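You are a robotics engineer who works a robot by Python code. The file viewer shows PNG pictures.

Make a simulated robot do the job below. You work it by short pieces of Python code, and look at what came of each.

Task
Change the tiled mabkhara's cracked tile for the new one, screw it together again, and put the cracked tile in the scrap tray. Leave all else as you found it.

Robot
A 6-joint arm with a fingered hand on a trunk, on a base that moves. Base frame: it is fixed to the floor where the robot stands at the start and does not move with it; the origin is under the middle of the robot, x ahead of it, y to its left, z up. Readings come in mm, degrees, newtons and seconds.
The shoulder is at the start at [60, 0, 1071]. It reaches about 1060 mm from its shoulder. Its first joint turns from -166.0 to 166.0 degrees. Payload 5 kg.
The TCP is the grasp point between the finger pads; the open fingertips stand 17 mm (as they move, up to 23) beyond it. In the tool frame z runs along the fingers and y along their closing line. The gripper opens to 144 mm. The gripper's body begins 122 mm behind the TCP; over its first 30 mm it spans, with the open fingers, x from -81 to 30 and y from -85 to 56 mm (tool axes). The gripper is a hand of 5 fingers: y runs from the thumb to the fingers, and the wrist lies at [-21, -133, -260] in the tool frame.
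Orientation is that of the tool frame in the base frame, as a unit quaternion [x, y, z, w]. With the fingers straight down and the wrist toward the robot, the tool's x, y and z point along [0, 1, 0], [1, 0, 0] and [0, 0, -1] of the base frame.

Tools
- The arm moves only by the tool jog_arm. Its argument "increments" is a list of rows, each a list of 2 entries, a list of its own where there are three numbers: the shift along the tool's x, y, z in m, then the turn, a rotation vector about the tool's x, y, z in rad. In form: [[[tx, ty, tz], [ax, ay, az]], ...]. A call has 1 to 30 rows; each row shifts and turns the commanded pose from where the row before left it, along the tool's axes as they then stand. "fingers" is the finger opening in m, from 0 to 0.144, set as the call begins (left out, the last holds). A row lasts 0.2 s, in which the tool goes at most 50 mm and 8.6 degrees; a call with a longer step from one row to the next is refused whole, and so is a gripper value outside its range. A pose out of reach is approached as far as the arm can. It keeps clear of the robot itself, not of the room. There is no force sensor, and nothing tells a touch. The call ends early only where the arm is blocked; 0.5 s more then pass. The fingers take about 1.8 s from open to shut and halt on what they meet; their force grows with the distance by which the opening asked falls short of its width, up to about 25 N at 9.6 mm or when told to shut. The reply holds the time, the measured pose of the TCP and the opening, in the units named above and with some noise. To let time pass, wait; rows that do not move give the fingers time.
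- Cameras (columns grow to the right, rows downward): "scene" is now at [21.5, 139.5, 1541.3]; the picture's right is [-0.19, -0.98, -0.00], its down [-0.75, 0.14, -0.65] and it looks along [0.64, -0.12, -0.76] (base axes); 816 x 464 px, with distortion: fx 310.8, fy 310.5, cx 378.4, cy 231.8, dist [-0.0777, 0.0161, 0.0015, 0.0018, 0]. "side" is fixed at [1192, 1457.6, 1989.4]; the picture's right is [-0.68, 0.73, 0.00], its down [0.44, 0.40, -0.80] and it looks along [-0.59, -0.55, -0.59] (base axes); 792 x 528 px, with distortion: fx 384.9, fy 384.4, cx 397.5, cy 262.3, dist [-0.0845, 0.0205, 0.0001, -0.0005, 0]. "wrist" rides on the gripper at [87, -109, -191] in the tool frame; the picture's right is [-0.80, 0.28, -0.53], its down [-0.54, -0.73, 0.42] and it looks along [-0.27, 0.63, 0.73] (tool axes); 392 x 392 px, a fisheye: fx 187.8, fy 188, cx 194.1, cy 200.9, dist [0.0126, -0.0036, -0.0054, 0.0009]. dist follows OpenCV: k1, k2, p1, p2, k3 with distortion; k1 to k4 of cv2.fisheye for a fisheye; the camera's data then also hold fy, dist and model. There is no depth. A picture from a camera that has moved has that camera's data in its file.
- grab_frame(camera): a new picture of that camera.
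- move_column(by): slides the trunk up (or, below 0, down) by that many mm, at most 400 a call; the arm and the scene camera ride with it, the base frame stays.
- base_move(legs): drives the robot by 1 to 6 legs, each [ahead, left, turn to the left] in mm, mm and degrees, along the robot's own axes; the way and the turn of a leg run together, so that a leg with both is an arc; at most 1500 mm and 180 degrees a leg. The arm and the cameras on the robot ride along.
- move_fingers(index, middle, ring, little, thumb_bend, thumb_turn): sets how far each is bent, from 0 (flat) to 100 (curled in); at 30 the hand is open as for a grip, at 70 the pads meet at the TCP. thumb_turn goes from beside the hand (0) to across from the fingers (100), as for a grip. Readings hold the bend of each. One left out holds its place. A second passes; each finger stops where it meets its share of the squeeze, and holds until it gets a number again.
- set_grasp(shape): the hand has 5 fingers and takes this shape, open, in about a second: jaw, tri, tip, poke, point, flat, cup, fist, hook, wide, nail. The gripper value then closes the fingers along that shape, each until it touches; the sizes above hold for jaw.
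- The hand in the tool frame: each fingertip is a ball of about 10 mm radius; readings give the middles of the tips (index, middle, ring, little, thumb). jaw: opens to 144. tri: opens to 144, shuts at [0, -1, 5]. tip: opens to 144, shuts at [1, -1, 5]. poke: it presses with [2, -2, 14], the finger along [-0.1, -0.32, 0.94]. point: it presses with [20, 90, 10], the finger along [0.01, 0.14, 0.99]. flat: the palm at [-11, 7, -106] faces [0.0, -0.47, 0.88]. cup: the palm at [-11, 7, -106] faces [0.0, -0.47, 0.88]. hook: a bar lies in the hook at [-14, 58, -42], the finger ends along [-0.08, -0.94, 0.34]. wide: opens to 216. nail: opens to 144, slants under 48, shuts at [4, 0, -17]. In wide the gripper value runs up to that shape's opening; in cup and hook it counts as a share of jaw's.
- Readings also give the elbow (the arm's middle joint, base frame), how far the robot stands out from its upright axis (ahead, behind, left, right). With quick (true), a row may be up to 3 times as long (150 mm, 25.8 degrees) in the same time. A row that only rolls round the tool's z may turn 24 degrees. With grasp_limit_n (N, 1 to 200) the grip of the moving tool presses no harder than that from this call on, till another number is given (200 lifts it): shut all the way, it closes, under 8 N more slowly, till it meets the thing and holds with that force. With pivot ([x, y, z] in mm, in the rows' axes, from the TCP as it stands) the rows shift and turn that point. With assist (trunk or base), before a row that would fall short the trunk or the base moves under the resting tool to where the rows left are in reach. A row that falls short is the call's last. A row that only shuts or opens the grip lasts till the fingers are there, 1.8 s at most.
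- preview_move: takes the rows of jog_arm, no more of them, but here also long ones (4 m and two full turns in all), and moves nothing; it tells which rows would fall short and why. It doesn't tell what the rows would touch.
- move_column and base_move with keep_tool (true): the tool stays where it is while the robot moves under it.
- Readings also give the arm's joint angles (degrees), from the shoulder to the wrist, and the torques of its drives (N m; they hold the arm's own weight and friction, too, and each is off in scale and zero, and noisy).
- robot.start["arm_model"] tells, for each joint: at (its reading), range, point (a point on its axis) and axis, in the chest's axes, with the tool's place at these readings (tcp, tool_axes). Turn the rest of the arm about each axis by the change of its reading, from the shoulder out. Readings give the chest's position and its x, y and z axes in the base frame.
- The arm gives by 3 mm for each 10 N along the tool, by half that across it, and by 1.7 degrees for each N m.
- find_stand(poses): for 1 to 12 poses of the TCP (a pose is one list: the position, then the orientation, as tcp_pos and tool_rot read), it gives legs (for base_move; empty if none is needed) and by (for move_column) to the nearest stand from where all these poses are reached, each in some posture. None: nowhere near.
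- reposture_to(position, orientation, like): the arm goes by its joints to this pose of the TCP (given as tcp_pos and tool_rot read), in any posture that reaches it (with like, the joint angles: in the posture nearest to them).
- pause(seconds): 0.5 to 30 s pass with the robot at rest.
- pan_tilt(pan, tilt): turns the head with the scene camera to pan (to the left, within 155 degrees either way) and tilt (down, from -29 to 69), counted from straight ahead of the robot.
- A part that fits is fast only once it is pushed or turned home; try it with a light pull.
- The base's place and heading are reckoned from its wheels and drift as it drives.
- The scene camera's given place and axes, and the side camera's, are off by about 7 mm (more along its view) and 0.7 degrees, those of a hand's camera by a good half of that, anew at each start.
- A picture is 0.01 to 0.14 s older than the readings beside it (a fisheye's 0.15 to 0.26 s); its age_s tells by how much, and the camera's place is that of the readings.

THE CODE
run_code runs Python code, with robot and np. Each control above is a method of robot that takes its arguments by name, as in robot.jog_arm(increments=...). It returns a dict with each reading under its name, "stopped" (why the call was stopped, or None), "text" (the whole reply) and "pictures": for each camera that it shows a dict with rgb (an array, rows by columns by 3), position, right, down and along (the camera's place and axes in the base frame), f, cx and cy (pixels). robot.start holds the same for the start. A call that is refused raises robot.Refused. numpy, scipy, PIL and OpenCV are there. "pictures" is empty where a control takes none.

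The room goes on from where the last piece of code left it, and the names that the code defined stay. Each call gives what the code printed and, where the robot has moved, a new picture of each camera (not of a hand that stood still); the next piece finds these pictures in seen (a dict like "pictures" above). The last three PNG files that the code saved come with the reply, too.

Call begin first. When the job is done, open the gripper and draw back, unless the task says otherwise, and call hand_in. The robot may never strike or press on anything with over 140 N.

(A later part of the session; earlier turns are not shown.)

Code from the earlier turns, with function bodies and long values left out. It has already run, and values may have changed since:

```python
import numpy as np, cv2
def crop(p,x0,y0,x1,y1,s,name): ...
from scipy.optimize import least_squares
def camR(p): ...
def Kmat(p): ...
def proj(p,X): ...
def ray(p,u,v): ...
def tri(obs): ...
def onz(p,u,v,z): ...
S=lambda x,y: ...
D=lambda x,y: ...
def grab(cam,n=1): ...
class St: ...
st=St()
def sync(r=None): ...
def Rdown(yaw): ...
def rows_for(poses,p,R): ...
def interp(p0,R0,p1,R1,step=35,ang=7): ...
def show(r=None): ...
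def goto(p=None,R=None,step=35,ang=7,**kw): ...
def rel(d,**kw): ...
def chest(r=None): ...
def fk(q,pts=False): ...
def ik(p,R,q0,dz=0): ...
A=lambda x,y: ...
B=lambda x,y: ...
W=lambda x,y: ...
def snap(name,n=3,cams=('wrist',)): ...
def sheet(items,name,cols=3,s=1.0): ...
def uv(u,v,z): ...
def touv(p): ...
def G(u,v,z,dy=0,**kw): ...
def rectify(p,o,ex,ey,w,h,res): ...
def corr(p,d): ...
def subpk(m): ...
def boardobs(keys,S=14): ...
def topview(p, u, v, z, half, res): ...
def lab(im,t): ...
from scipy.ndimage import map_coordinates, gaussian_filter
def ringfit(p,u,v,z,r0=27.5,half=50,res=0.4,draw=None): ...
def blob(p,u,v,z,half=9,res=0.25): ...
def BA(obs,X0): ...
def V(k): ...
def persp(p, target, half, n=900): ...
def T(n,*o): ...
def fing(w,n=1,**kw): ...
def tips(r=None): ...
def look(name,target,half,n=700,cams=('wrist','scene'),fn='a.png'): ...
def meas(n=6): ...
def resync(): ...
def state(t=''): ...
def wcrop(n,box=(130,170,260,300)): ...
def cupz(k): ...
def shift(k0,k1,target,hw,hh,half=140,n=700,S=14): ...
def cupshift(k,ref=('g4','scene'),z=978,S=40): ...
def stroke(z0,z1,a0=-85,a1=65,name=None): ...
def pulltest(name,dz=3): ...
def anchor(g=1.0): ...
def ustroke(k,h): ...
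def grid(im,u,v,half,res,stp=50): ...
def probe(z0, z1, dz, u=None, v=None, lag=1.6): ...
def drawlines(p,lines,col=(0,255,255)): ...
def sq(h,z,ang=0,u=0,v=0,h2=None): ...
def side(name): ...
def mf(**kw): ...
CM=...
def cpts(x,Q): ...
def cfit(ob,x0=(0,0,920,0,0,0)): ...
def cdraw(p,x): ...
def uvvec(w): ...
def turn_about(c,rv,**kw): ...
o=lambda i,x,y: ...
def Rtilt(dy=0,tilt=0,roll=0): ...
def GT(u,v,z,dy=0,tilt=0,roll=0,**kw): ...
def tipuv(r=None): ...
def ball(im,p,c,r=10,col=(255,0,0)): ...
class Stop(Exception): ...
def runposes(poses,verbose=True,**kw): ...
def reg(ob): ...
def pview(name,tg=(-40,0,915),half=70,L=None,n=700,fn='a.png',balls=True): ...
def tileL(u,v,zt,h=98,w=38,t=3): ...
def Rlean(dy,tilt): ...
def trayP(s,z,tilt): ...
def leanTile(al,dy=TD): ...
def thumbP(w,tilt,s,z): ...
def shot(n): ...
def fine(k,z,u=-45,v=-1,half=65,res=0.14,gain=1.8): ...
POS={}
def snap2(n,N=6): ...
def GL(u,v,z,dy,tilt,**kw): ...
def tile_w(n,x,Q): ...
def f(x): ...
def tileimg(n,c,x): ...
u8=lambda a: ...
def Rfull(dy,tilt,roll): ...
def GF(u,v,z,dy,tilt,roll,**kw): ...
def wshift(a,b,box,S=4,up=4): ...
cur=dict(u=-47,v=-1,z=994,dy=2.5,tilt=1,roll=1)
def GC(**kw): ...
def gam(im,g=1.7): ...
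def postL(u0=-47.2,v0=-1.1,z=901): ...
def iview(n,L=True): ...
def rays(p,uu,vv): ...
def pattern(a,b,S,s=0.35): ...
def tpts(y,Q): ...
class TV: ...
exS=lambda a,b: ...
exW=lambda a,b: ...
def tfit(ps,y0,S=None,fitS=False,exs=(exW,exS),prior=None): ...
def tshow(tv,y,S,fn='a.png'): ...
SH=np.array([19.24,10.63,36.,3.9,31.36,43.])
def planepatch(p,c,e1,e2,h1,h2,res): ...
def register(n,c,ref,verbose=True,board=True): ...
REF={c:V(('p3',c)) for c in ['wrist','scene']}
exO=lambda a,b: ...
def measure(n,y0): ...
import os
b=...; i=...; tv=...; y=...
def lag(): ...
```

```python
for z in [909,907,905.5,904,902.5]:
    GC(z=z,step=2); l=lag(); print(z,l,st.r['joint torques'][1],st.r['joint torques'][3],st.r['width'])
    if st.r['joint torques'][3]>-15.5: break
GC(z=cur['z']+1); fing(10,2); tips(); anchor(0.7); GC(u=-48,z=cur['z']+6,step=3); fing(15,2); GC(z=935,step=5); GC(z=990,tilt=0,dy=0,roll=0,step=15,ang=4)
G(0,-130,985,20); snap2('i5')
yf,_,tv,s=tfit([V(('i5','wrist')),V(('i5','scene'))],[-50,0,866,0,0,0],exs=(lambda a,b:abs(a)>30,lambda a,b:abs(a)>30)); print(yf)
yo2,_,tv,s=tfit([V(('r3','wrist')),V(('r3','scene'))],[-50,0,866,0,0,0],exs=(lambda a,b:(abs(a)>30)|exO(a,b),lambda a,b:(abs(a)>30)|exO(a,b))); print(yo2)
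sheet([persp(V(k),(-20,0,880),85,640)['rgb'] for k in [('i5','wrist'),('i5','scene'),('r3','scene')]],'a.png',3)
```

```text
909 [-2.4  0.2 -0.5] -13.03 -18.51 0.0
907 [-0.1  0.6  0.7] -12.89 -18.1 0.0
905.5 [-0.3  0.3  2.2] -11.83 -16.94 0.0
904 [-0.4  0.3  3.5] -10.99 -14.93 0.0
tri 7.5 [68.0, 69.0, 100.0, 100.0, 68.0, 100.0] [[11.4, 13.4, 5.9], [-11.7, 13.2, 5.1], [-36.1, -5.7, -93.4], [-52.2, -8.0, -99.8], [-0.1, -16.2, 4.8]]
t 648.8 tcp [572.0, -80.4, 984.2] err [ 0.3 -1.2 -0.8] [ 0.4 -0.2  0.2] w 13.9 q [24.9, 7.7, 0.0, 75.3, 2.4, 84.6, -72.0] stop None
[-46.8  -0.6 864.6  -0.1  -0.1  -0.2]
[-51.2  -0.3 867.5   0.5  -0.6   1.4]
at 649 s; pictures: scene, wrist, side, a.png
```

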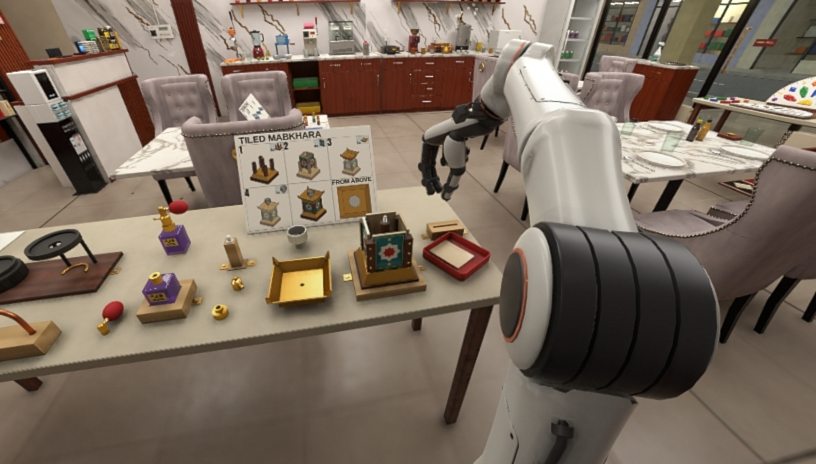

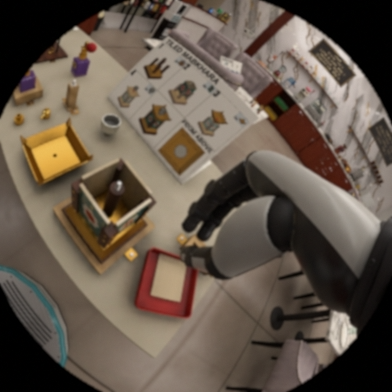

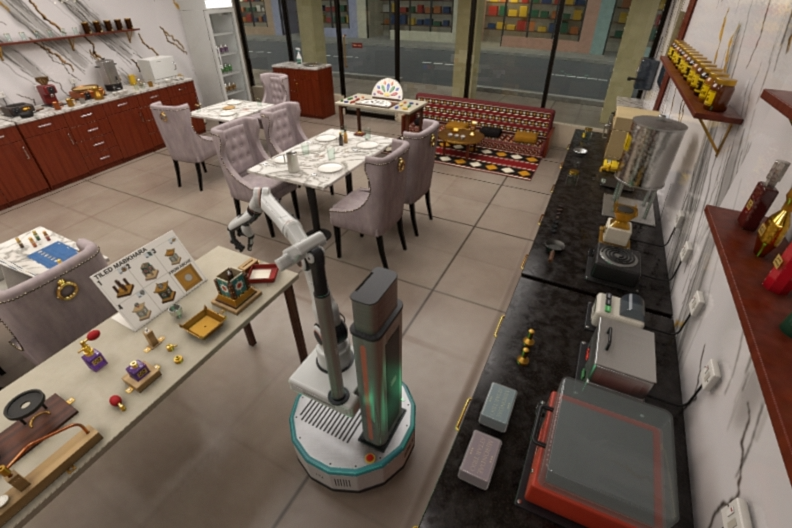

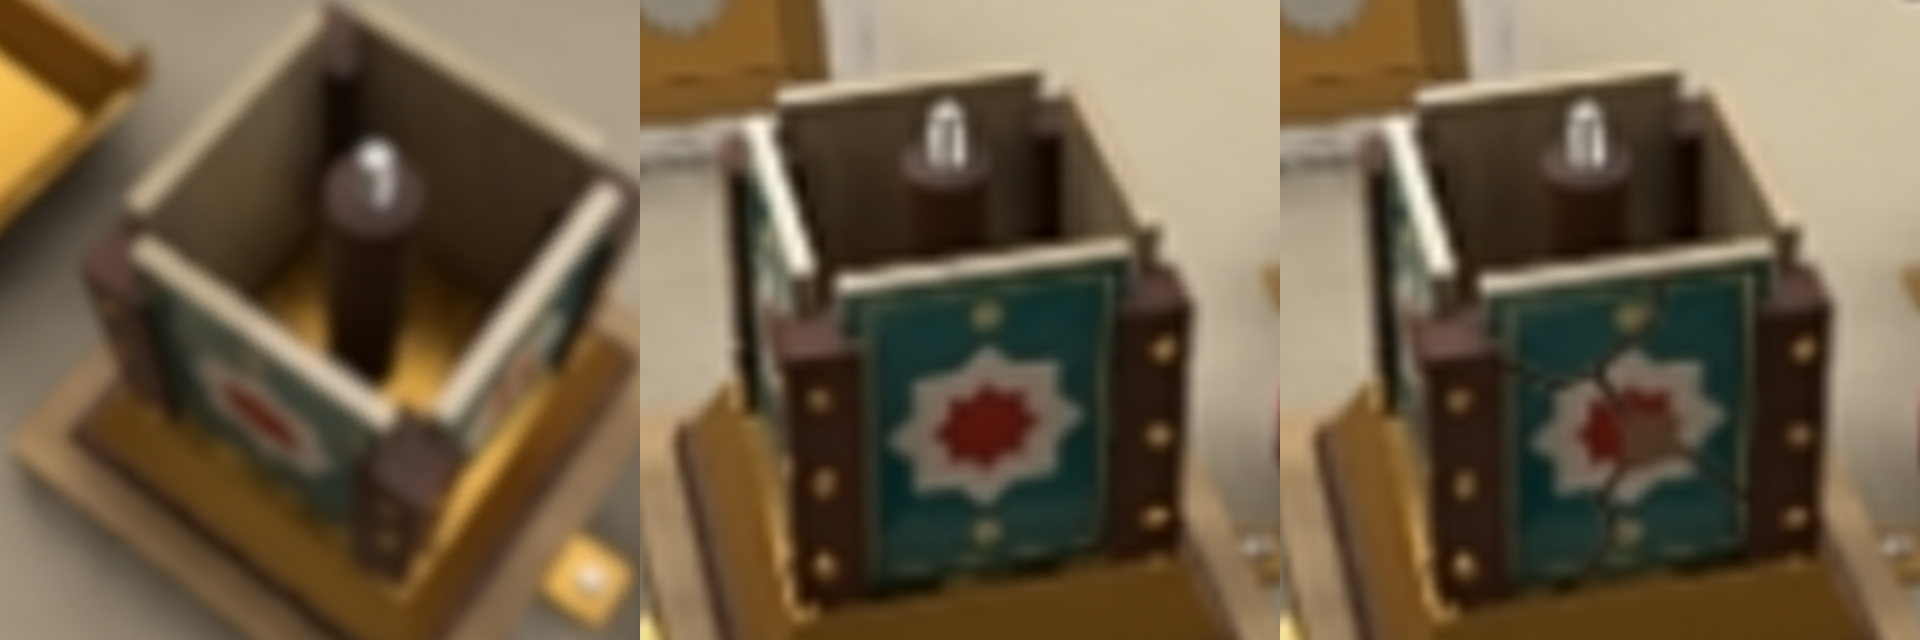

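```python
st.r=robot.set_grasp(shape='wide'); fing(172,2,grasp_limit_n=200); anchor(0.6)
G(60,-88,1000,0); snap2('s1_',4)
G(0,0,1010,0); snap2('s2_',4)
G(-15,212,1000,0); anchor(0.5); G(-15,212,860,0,step=20); snap2('q0',4)
def spot(k,u,v,z,sign,half=12,res=0.2,s1=2.0,s2=4.5,p=None):
    p=p or V(k); im=topview(p,u,v,z,half,res).astype(float); b=sign*(im[...,2] if sign>0 else im[...,0]); d=gaussian_filter(b,s1/res)-gaussian_filter(b,s2/res); m=int(4/res); s=subpk(d[m:-m,m:-m])
    return None if s is None else np.array([u+half-(s[1]+m)*res,v+half-(s[0]+m)*res,z])
hs=[(k,spot(k,-17,211,771.5,-1)) for k in [('q0','wrist'),('s2_','wrist'),('s1_','wrist'),('s1_','scene'),('i5','wrist')]]
print(hs); X,e=tri([(V(k),*proj(V(k),uv(*h))[0]) for k,h in hs if h is not None]); hc=touv(X); print(hc,e)
sheet([drawlines(persp(V(k),(hc[0],hc[1],785),115,640),[sq(70.5,793.5,-1.5,hc[0],hc[1]),sq(71,814.5,-1.5,hc[0],hc[1]),sq(48.5,771.5,-1.5,hc[0],hc[1])]) for k in [('q0','wrist'),('s2_','wrist'),('s1_','scene')]],'a.png',3)
```

```text
t 653.3 tcp [628.9, -127.4, 1000.5] err [ 1.4 -0.8  0.5] [ 0.4 -0.1  0. ] w 171.8 q [13.6, 10.8, 0.0, 69.1, -12.4, 75.9, -35.8] stop None
t 655.0 tcp [699.0, -46.7, 1007.8] err [ 1.6 -0.5 -2.2] [-0.   0.1 -0.1] w 171.8 q [4.0, -1.7, 0.0, 82.5, -18.0, 73.3, -24.5] stop None
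t 657.8 tcp [900.5, 21.8, 1001.1] err [ 1.8 -0.3  1.1] [ 0.2 -0.1  0. ] w 171.8 q [-23.6, 1.9, 0.0, 79.7, -36.9, 76.4, 4.8] stop None
t 659.9 tcp [899.0, 21.8, 860.4] err [ 0.3 -0.3  0.4] [ 0.2 -0.1  0. ] w 171.8 q [-23.6, 0.4, 0.0, 101.0, -33.7, 53.5, 19.3] stop None
[(('q0', 'wrist'), array([-15.2, 208.4, 771.5])), (('s2_', 'wrist'), array([-14.6, 210.8, 771.5])), (('s1_', 'wrist'), array([-14.4, 208.9, 771.5])), (('s1_', 'scene'), array([-14.3, 209.5, 771.5])), (('i5', 'wrist'), array([-12.8, 210.6, 771.5]))]
[-14.6 209.3 772.4] [array([-0.1, -0.7]), array([0.5, 0.2]), array([-0.3, -0.2]), array([ 0. , -0.2]), array([-0.4,  0.4])]
at 660 s; pictures: scene, wrist, side, a.png
```

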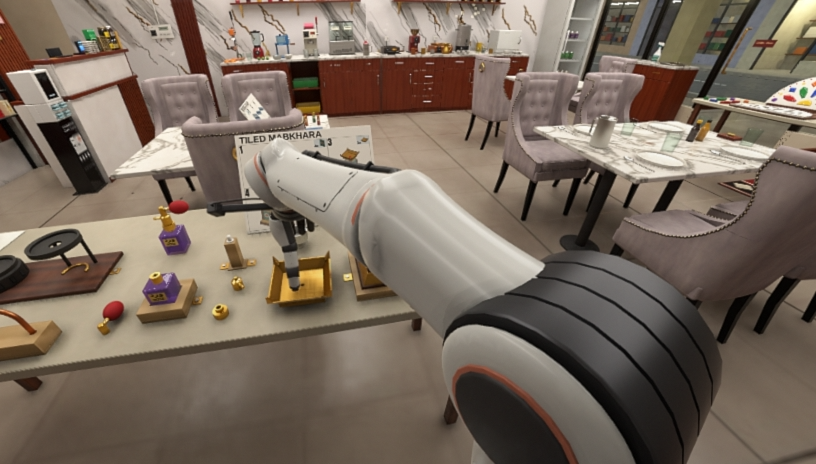

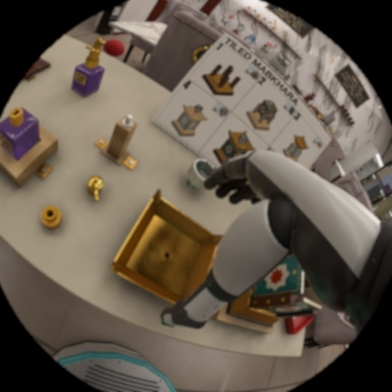

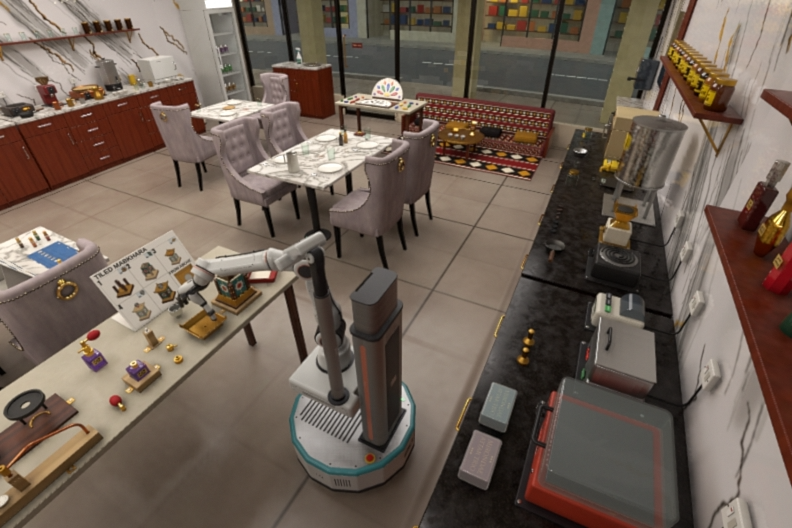

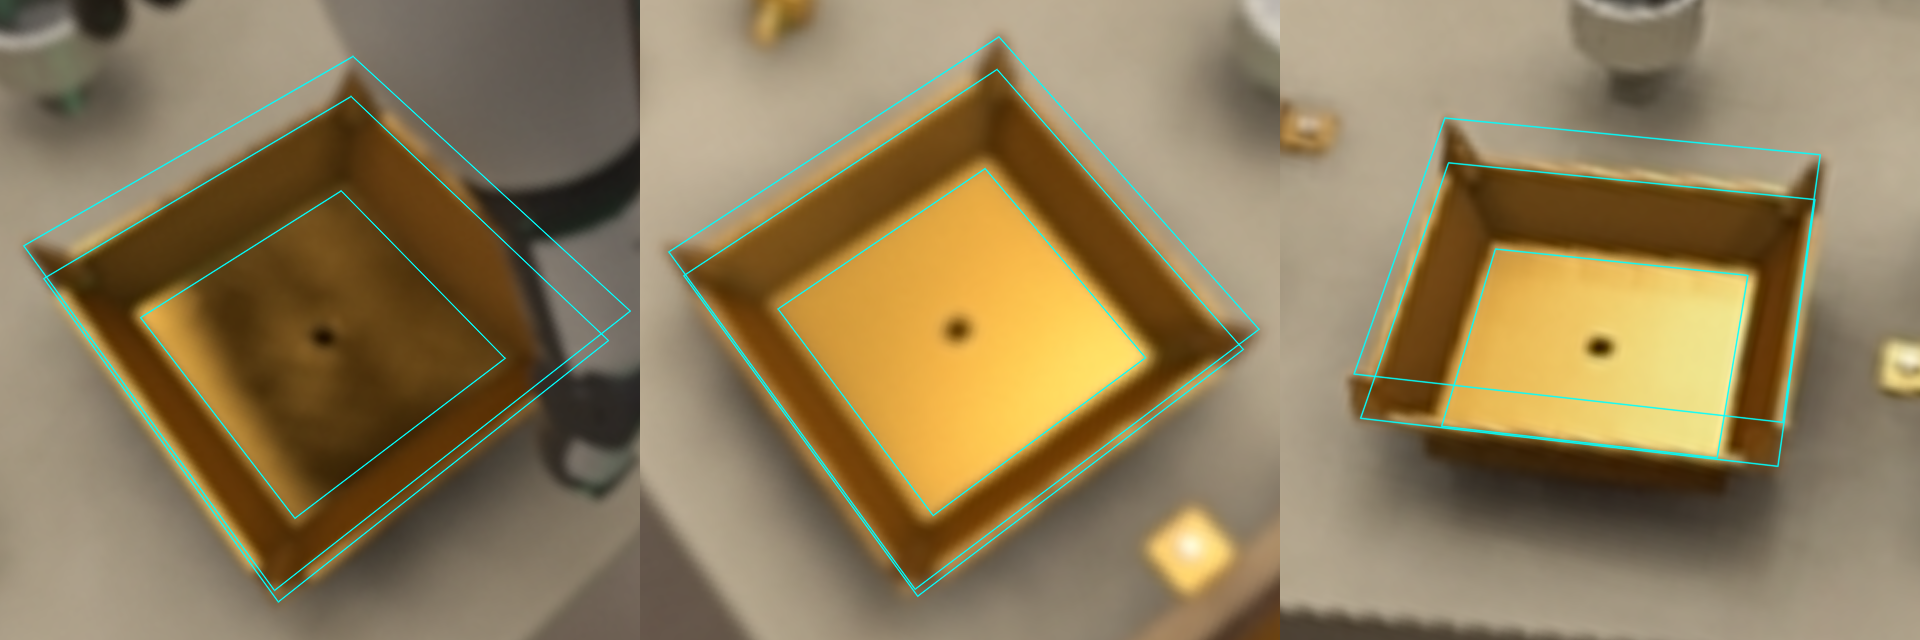

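```python
anchor(0.4); G(-14.6,213.5,810,-1.2,step=12); anchor(0.4); G(-14.6,213.5,782,-1.2,step=6); tips()
fing(0,1); tips()
for i in range(3): st.r=robot.pause(seconds=1); tips(); print(touv(st.r['tcp_pos']),st.r['joint torques'])
rel([0,0,10],step=2); tips(); snap2('q1',3)
rel([0,0,20],step=4); tips(); snap2('q2',4)
sheet([persp(V((n,c)),(-14.6,209,805),120,640)['rgb'] for n in ['q1','q2'] for c in ['wrist','scene']],'a.png',2)
```

```text
t 661.8 tcp [900.4, 22.9, 810.9] err [0.2 0.8 0.9] [-0.   0.1  0.3] w 171.8 q [-24.3, 1.8, 0.0, 106.5, -36.2, 46.4, 27.7] stop None
t 663.3 tcp [900.9, 21.3, 782.1] err [ 0.7 -0.8  0.1] [0.1 0.1 0.3] w 171.8 q [-24.3, 3.1, 0.0, 109.2, -37.1, 42.2, 31.5] stop None
wide 171.8 [25.0, 25.0, 24.0, 17.0, 0.0, 100.0] [[9.0, 95.6, -4.4], [-15.8, 96.5, -3.3], [-38.6, 96.7, -8.8], [-60.3, 93.1, -35.7], [0.2, -96.9, -5.1]]
wide 147.0 [29.0, 35.0, 34.0, 34.0, 37.0, 97.0] [[9.3, 84.0, 3.2], [-15.0, 72.6, 4.8], [-38.9, 75.8, 0.1], [-61.3, 75.1, -23.5], [0.3, -88.1, -1.2]]
wide 137.3 [32.0, 41.0, 37.0, 40.0, 38.0, 98.0] [[8.3, 80.6, 5.2], [-14.8, 61.3, 5.4], [-39.3, 68.8, -0.5], [-60.8, 67.5, -20.1], [0.9, -86.7, 0.0]]
[-14.  213.1 783.8] [-0.19, -19.56, -0.53, -15.45, -0.6, -1.86, 0.24]
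wide 126.7 [32.0, 40.0, 36.0, 40.0, 36.0, 97.0] [[7.4, 79.8, 3.8], [-15.7, 64.9, 6.1], [-38.8, 71.1, -0.5], [-60.0, 66.4, -19.6], [2.2, -82.3, 2.2]]
[-14.9 213.7 783.8] [-0.42, -18.27, -0.48, -15.45, -0.92, -1.92, 0.2]
wide 122.4 [32.0, 40.0, 36.0, 40.0, 36.0, 97.0] [[7.4, 79.8, 3.8], [-14.5, 65.8, 5.7], [-38.8, 71.1, -0.5], [-58.4, 66.1, -20.3], [0.0, -82.7, 1.9]]
[-14.6 213.9 783.8] [-0.28, -17.79, -0.62, -15.05, -1.02, -1.83, 0.0]
t 669.3 tcp [900.3, 20.3, 792.9] err [ 0.1 -1.8  0.9] [-0.2 -0.   0.2] w 123.0 q [-24.2, 2.6, 0.0, 108.3, -36.6, 43.6, 30.0] stop None
wide 123.0 [32.0, 40.0, 36.0, 40.0, 35.0, 98.0] [[8.4, 79.3, 4.1], [-14.5, 65.8, 5.7], [-38.9, 72.0, -0.2], [-59.6, 67.1, -19.5], [-1.0, -84.6, 1.8]]
t 671.2 tcp [899.6, 21.5, 813.7] err [-0.6 -0.6  1.7] [-0.2 -0.   0.2] w 123.4 q [-24.2, 1.7, 0.0, 106.4, -36.1, 46.5, 27.4] stop None
wide 123.4 [32.0, 40.0, 36.0, 40.0, 35.0, 98.0] [[8.8, 80.0, 5.4], [-14.5, 65.8, 5.7], [-38.7, 71.3, -0.5], [-59.6, 67.1, -19.5], [-0.3, -84.0, 1.6]]
at 672 s; pictures: scene, wrist, side, a.png
```

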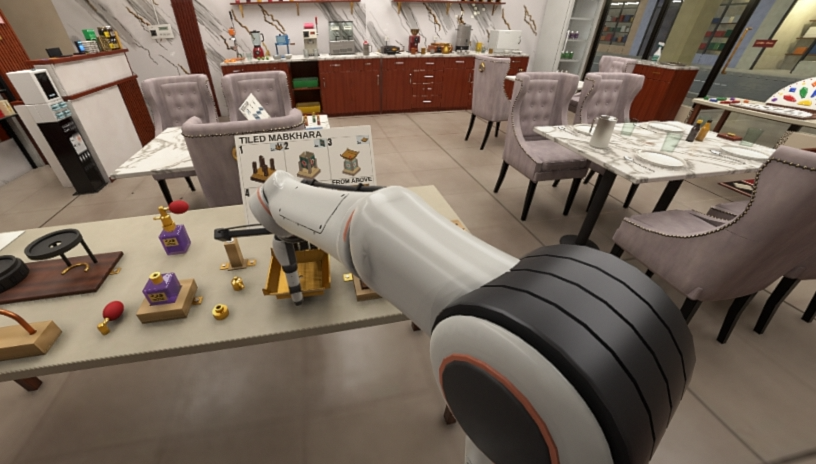

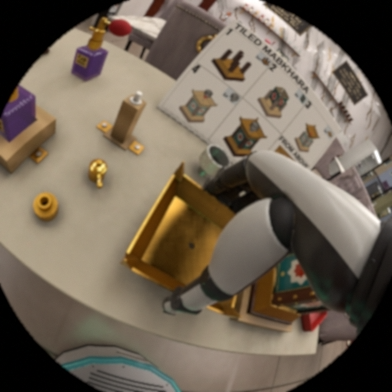

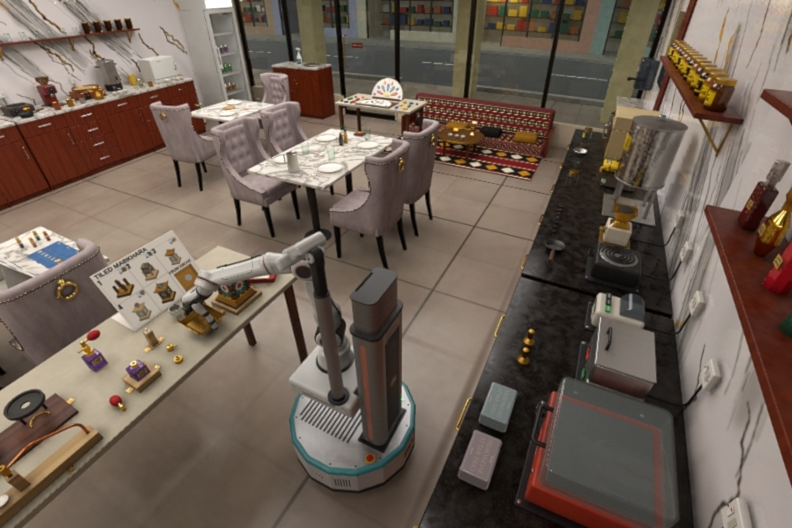

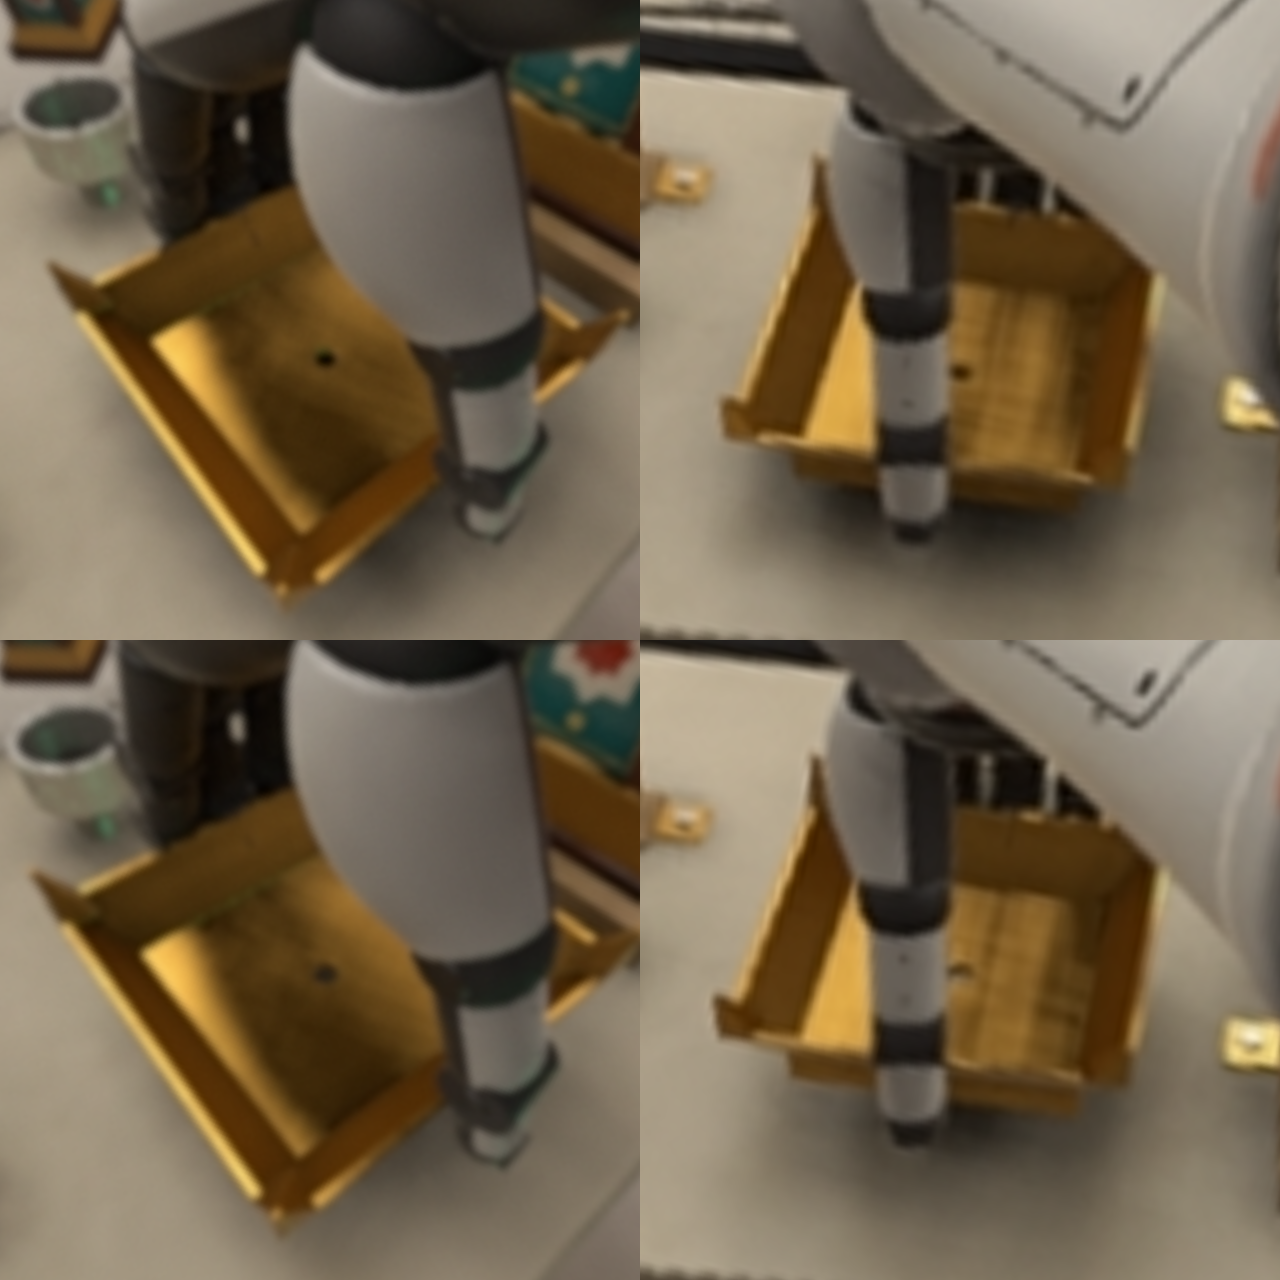

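```python
G(-14.6,213.5,990,-1.2,step=14); anchor(0.5); snap2('q3',5); tips()
G(-14.6,170,990,35,step=10,ang=3); snap2('q4',5); tips()
G(-14.6,170,990,0,step=10,ang=3); snap2('q5',5); tips()
pq={}
for n,v in [('q3',209),('q4',166),('q5',166)]:
    for c in ['wrist','scene']: pq[n,c]=persp(V((n,c)),(-14,v,995),115,640)
sheet([pq[n,c]['rgb'] for c in ['wrist','scene'] for n in ['q3','q4','q5']],'a.png',3)
```

```text
t 674.8 tcp [899.5, 20.8, 987.8] err [-0.7 -1.3 -2.2] [-0.   0.1  0.2] w 122.6 q [-24.1, 1.6, 0.0, 81.7, -37.8, 74.7, 7.6] stop None
wide 122.6 [32.0, 40.0, 36.0, 40.0, 36.0, 97.0] [[8.3, 80.5, 4.5], [-14.5, 65.8, 5.7], [-39.2, 71.2, 1.2], [-60.2, 65.6, -19.8], [0.6, -82.7, 2.7]]
t 678.3 tcp [859.2, 10.1, 991.5] err [ 1.1 -1.   1.5] [-0.   0.  -0.4] w 122.6 q [-8.5, 1.9, 0.0, 81.1, -4.0, 75.3, -50.0] stop None
wide 122.6 [32.0, 40.0, 36.0, 41.0, 36.0, 97.0] [[8.3, 80.5, 4.5], [-14.5, 65.8, 5.7], [-39.1, 71.9, 1.1], [-60.3, 66.4, -20.0], [0.6, -82.7, 2.7]]
t 681.6 tcp [859.2, 10.4, 991.5] err [ 1.1 -0.7  1.5] [-0.1 -0.1  0. ] w 122.6 q [-18.6, -1.2, 0.0, 84.4, -32.8, 72.6, 1.2] stop None
wide 122.6 [32.0, 40.0, 36.0, 40.0, 36.0, 97.0] [[8.3, 80.5, 4.5], [-14.5, 65.8, 5.7], [-39.1, 71.9, 1.1], [-60.0, 66.3, -20.2], [0.6, -82.7, 2.7]]
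at 682 s; pictures: scene, wrist, side, a.png
```

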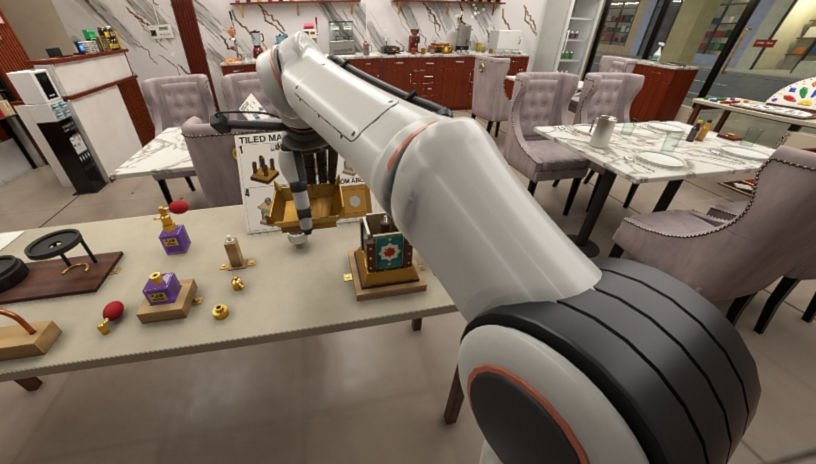

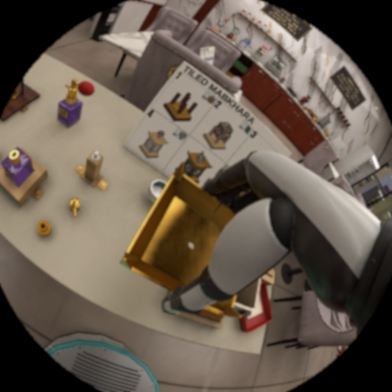

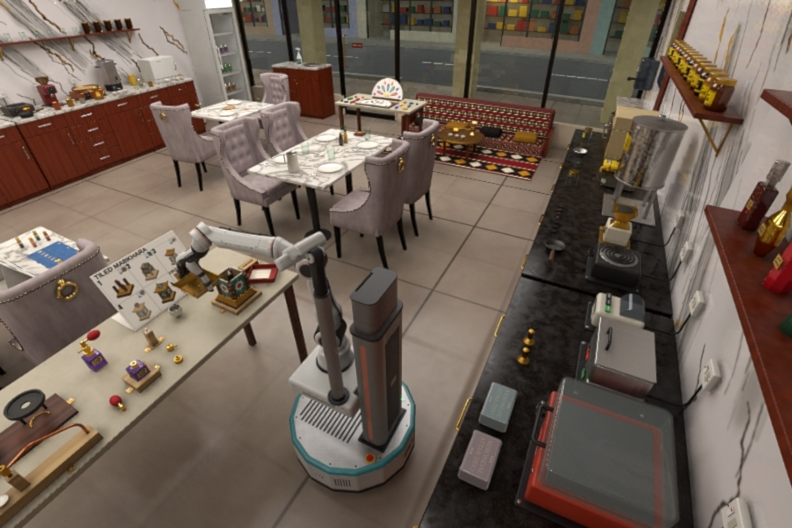

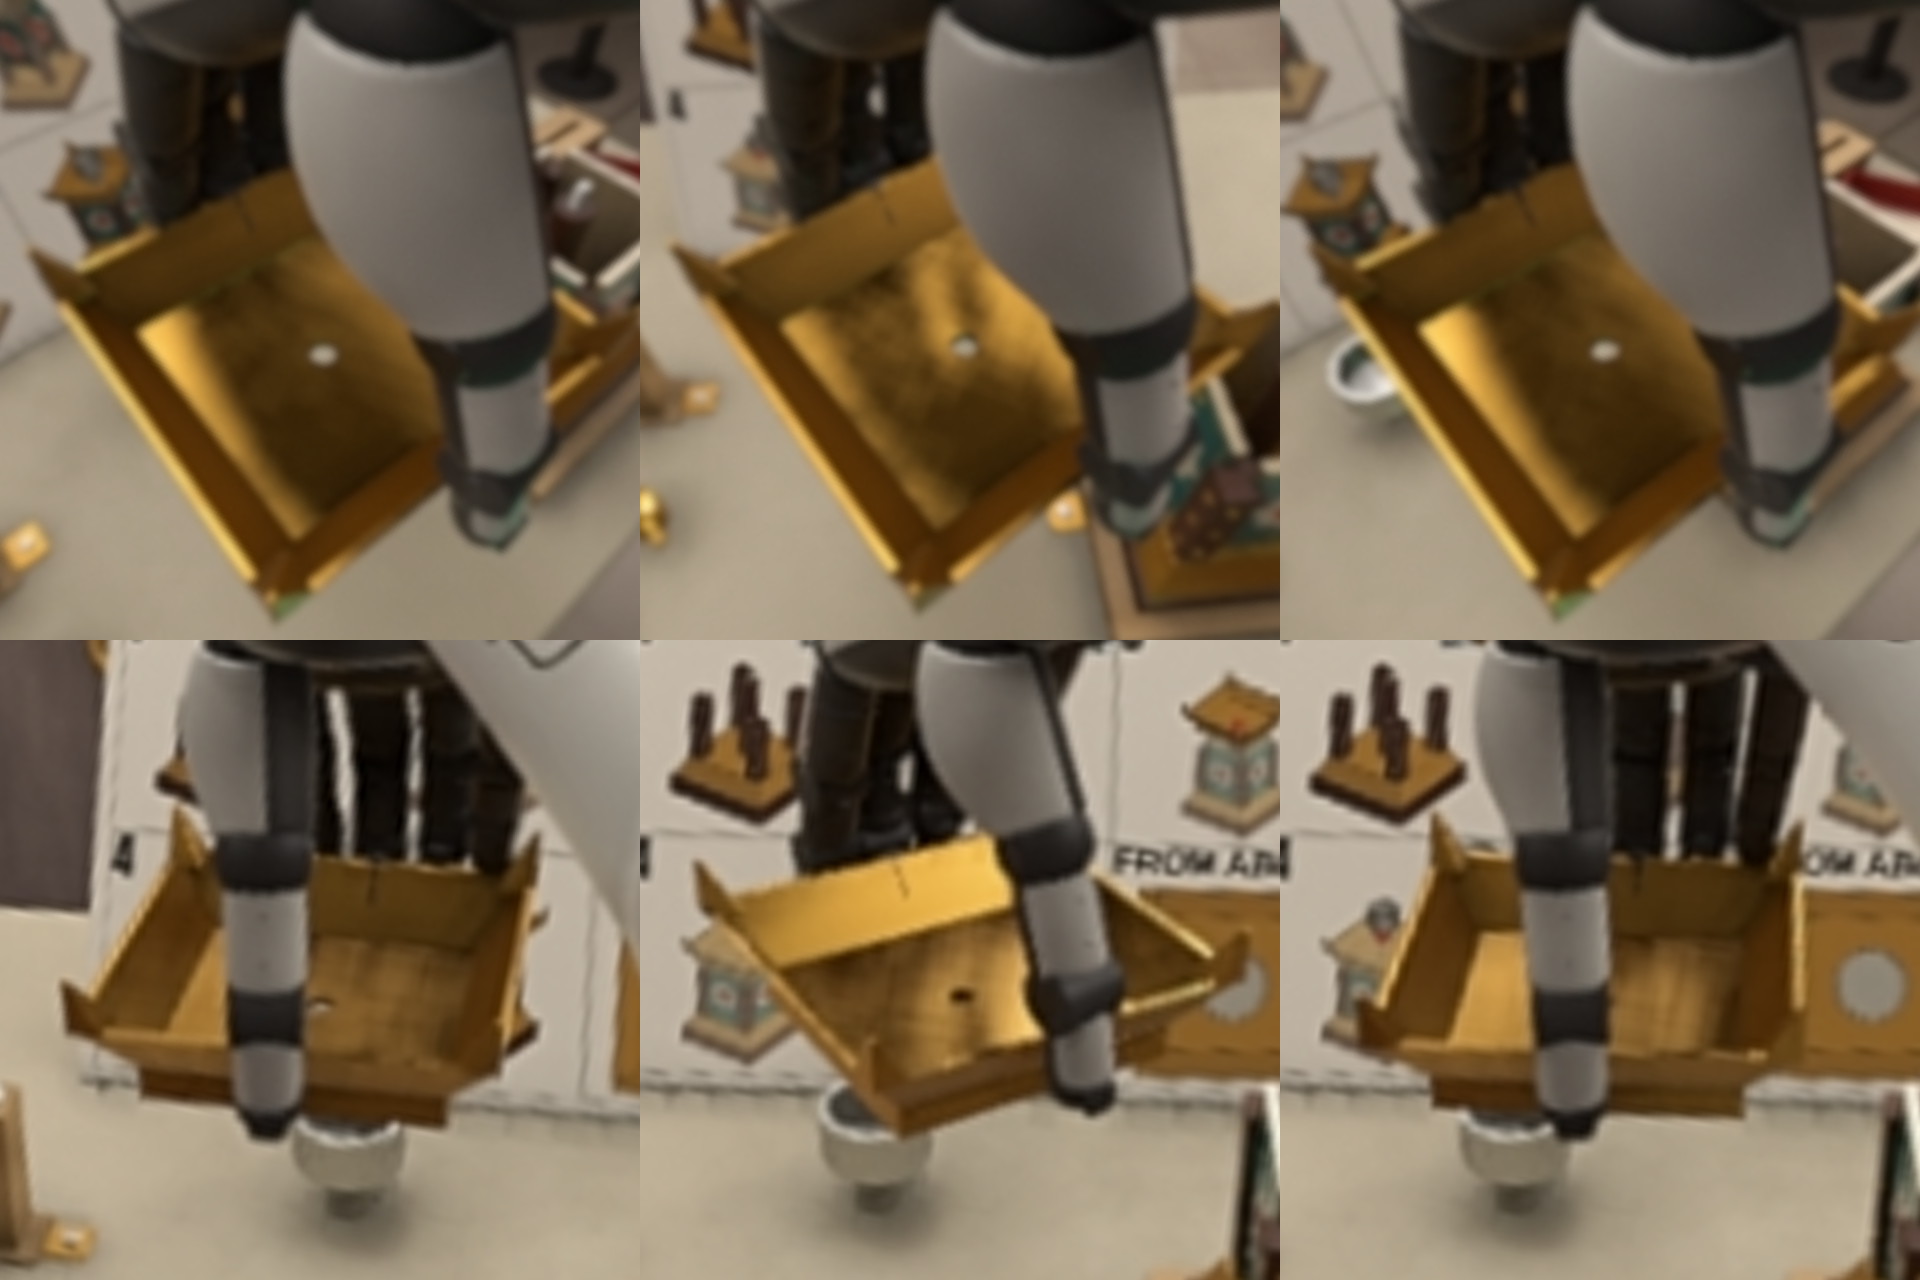

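```python
for k in ['fBL','fFL','fBR','fFR']: CM[k]=(np.sign(CM[k][0])*50.3,np.sign(CM[k][1])*50.3,921.7)
CM['hole']=(0,0,921.7); CM['holeb']=(0,0,919.7); CM['pBL']=(52.5,52.5,909)
ob=[('q3','wrist','hBL',28,245),('q3','wrist','fBL',137,330),('q3','wrist','fFL',298,540),('q3','wrist','holeb',323,355),('q3','wrist','hFL',275,620),
('q4','wrist','hBL',670-640,240),('q4','wrist','fBL',780-640,323),('q4','wrist','fFL',940-640,528),('q4','wrist','hFR',1280-640,300),('q4','wrist','holeb',964-640,348),
('q5','wrist','fBL',1419-1280,325),('q5','wrist','fFL',1580-1280,537),('q5','wrist','holeb',1605-1280,351),
('q3','scene','hBL',178,808-640),('q3','scene','hBR',539,842-640),('q3','scene','hFL',62,981-640),('q3','scene','pFL',141,1096-640),('q3','scene','pFR',446,1128-640),
('q4','scene','hBL',697-640,861-640),('q4','scene','hFR',1246-640,932-640),('q4','scene','pFL',902-640,1138-640),('q4','scene','hole',961-640,996-640),('q4','scene','hFL',869-640,1040-640),
('q5','scene','hBL',1435-1280,814-640),('q5','scene','hBR',1802-1280,818-640),('q5','scene','hFL',1360-1280,1003-640),('q5','scene','pFL',1432-1280,1106-640),('q5','scene','pFR',1744-1280,1118-640),('q5','scene','fBL',1479-1280,932-640)]
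# crown pose relative to the wrist camera of each view; x is given as the world pose it has in view q5
def camT(n): p=V((n,'wrist')); return p['position'],camR(p)
def carry(X,n_from,n_to):
    a,Ra=camT(n_from); b,Rb=camT(n_to); return b+((X-a)@Ra.T)@Rb
def cw(x,Q,n): return carry(np.array([uv(*c) for c in cpts(x,Q)]),'q5',n)
f=lambda x:np.concatenate([(proj(pq[n,c],cw(x,[CM[k]],n))[0]-[a,b])*(2 if 'hole' in k else 1) for n,c,k,a,b in ob])
s=least_squares(f,[-14,166,972,0,0,0],loss='soft_l1',f_scale=3); xc=s.x; print(xc.round(2).tolist(),s.fun.round(0)); print(touv(POS['q5'][0]),touv(st.p))
print('hole entry',cpts(xc,[(0,0,916)]))
ks=[('s1_','wrist'),('s2_','wrist'),('i5','wrist'),('e1','wrist'),('e3','wrist'),('s1_','scene'),('i5','scene')]
pst=[persp(V(k),(-1,-1,922),25,270) for k in ks]
circ=lambda u,v,z,r:[(u+r*np.cos(a),v+r*np.sin(a),z) for a in np.linspace(0,2*np.pi,33)]
sheet([p['rgb'] for p in pst]+[drawlines(p,[circ(-1,-1,916.3,11.5),circ(-1,-1,932,4)]) for p in pst],'a.png',7)
```

```text
[-16.51, 165.87, 973.65, -0.1, -0.82, -1.91] [  1.   4.   3.   3.  -2.  -3.   0.  -1.  -1. -22.   1.   3.   2.   3.  -3.   1.  -1.   1.  -1.  -1.   1.   3.  -4.  -2.  -1.   0.  -6.  -4.  -3.
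 -12.   0.   1.   1.   2.  -3.   0.   3.  -0.   4.   1.   3.   3.   6.   6.   9.  -0.  -1. -10.  -0.  -1.  -1. -14.   2.  -4.  -3.  -1.   3.  -5.]
[-13.7 170.9 991.5] [-14.6 170.  990. ]
hole entry [[-16.5 165.9 974.7]]
at 682 s; pictures: a.png
```

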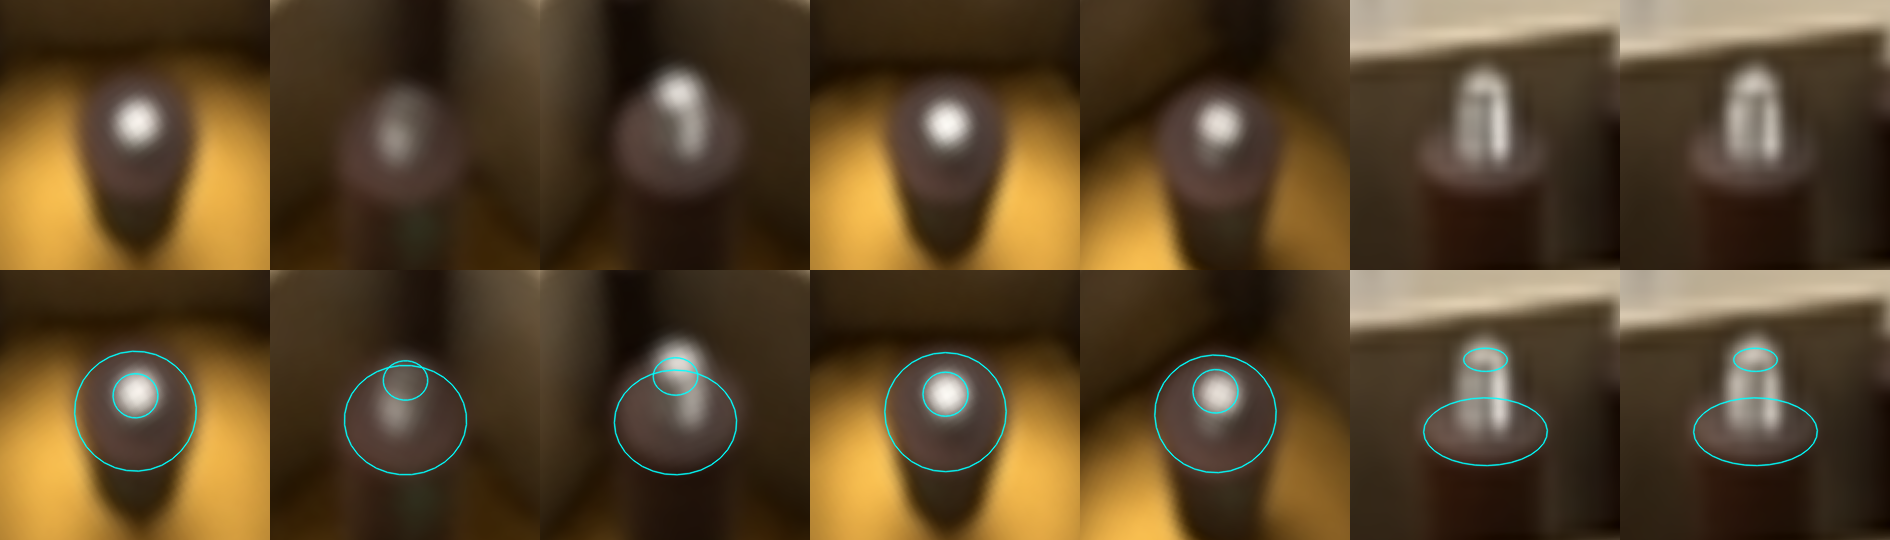

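```python
turn_about((-16.5,165.9,974.7),(0.1,0.8,1.9),verbose=False)
rel(uvvec((15.7,-167,0)),step=12); rel([0,0,-26],step=5)
def crownnow(n,N=5):
    snap2(n,N); W_=touv(cw(xc,[(0,0,916),(50,0,916),(0,50,916)],n)); a,b=W_[1]-W_[0],W_[2]-W_[0]
    print(n,'hole',W_[0].round(2).tolist(),'yaw',round(np.degrees(np.arctan2(a[1],a[0])),2),'tiltu,v',np.degrees([a[2]/50,b[2]/50]).round(2).tolist(),'lag',lag(),st.r['joint torques'][1],st.r['joint torques'][3],'holeshift',wshift('q5',n,(140,205,185,262))); return W_[0]
h=crownnow('z0')
pp=[persp(V(('z0',c)),(-1,-1,945),115,800) for c in ['wrist','scene']]
Lc=lambda n:[touv(cw(xc,L,n)) for L in [sq(72.5,944),sq(50.3,921.7),sq(52.5,909),circ(0,0,921.7,5.3)]]
sheet([drawlines(p,Lc('z0')) for p in pp],'a.png',2)
```

```text
t 686.8 tcp [700.7, -45.4, 988.1] err [ 0.1  1.2 -1.9] [ 0.  -0.1  0.1] w 126.7 q [4.4, -1.6, 0.0, 85.0, -15.4, 71.4, -26.6] stop None
t 688.4 tcp [700.2, -45.7, 963.4] err [-0.4  0.9 -0.6] [ 0.  -0.1  0.1] w 126.7 q [4.3, -2.3, 0.0, 89.4, -13.8, 66.8, -25.4] stop None
z0 hole [-1.08, -2.0, 946.94] yaw 0.01 tiltu,v [-0.07, -0.0] lag [-1.  -0.2 -0.6] -21.16 -18.7 holeshift (np.float64(1.05), np.float64(-1.4), 0.91)
at 689 s; pictures: scene, wrist, side, a.png
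```

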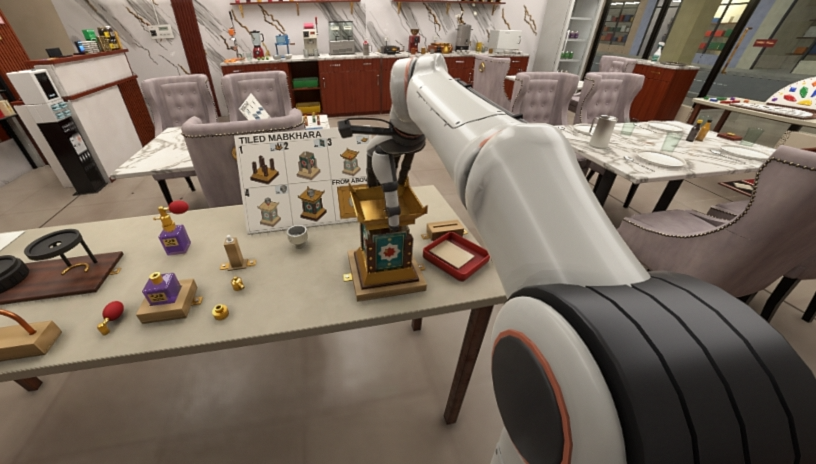

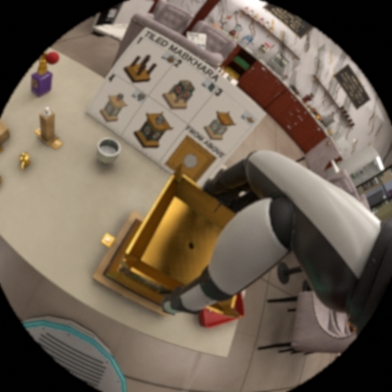

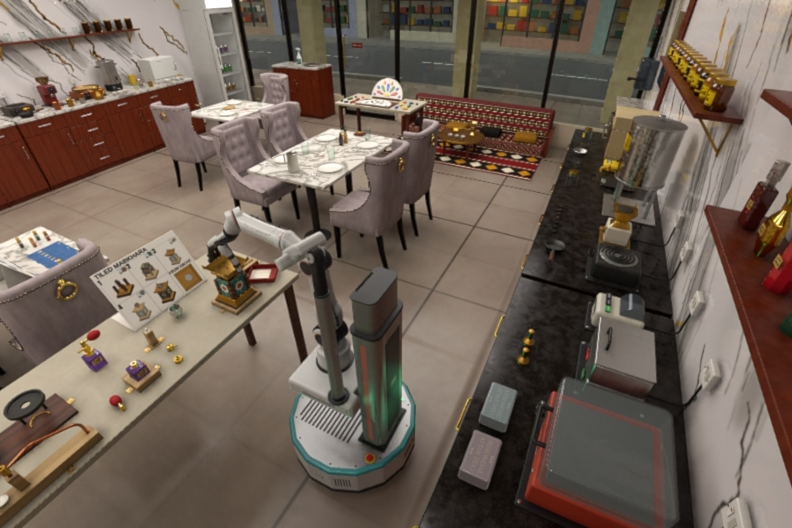

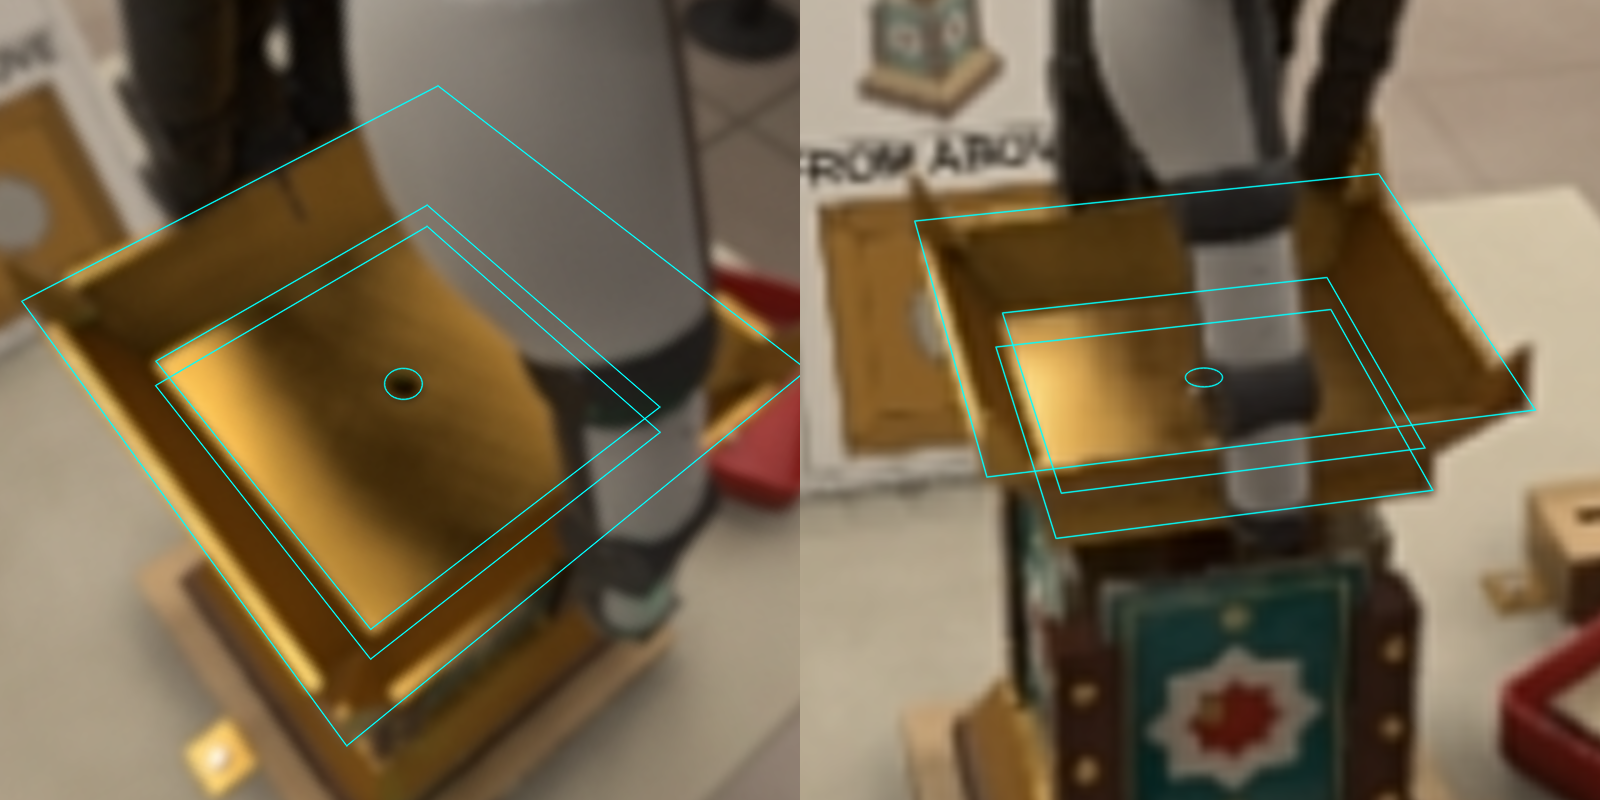

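```python
import inspect
def shift(du,dv,dz=0):
    d=uv(du,dv,0)-uv(0,0,0); d[2]=dz; return rel(d,verbose=False)
shift(0.3,0.8,-6)
crownnow('z1')
a=persp(V(('z1','wrist')),(0,0,935),50,700); b=persp(V(('z1','scene')),(0,0,930),130,700)
sheet([a['rgb'],b['rgb']],'a.png',2)
```

```text
z1 hole [-1.37, -1.1, 941.15] yaw -0.03 tiltu,v [-0.08, 0.05] lag [-1.9 -0.5 -0.1] -21.78 -18.45 holeshift (np.float64(1.21), np.float64(-1.83), 0.91)
at 690 s; pictures: scene, wrist, side, a.png
```

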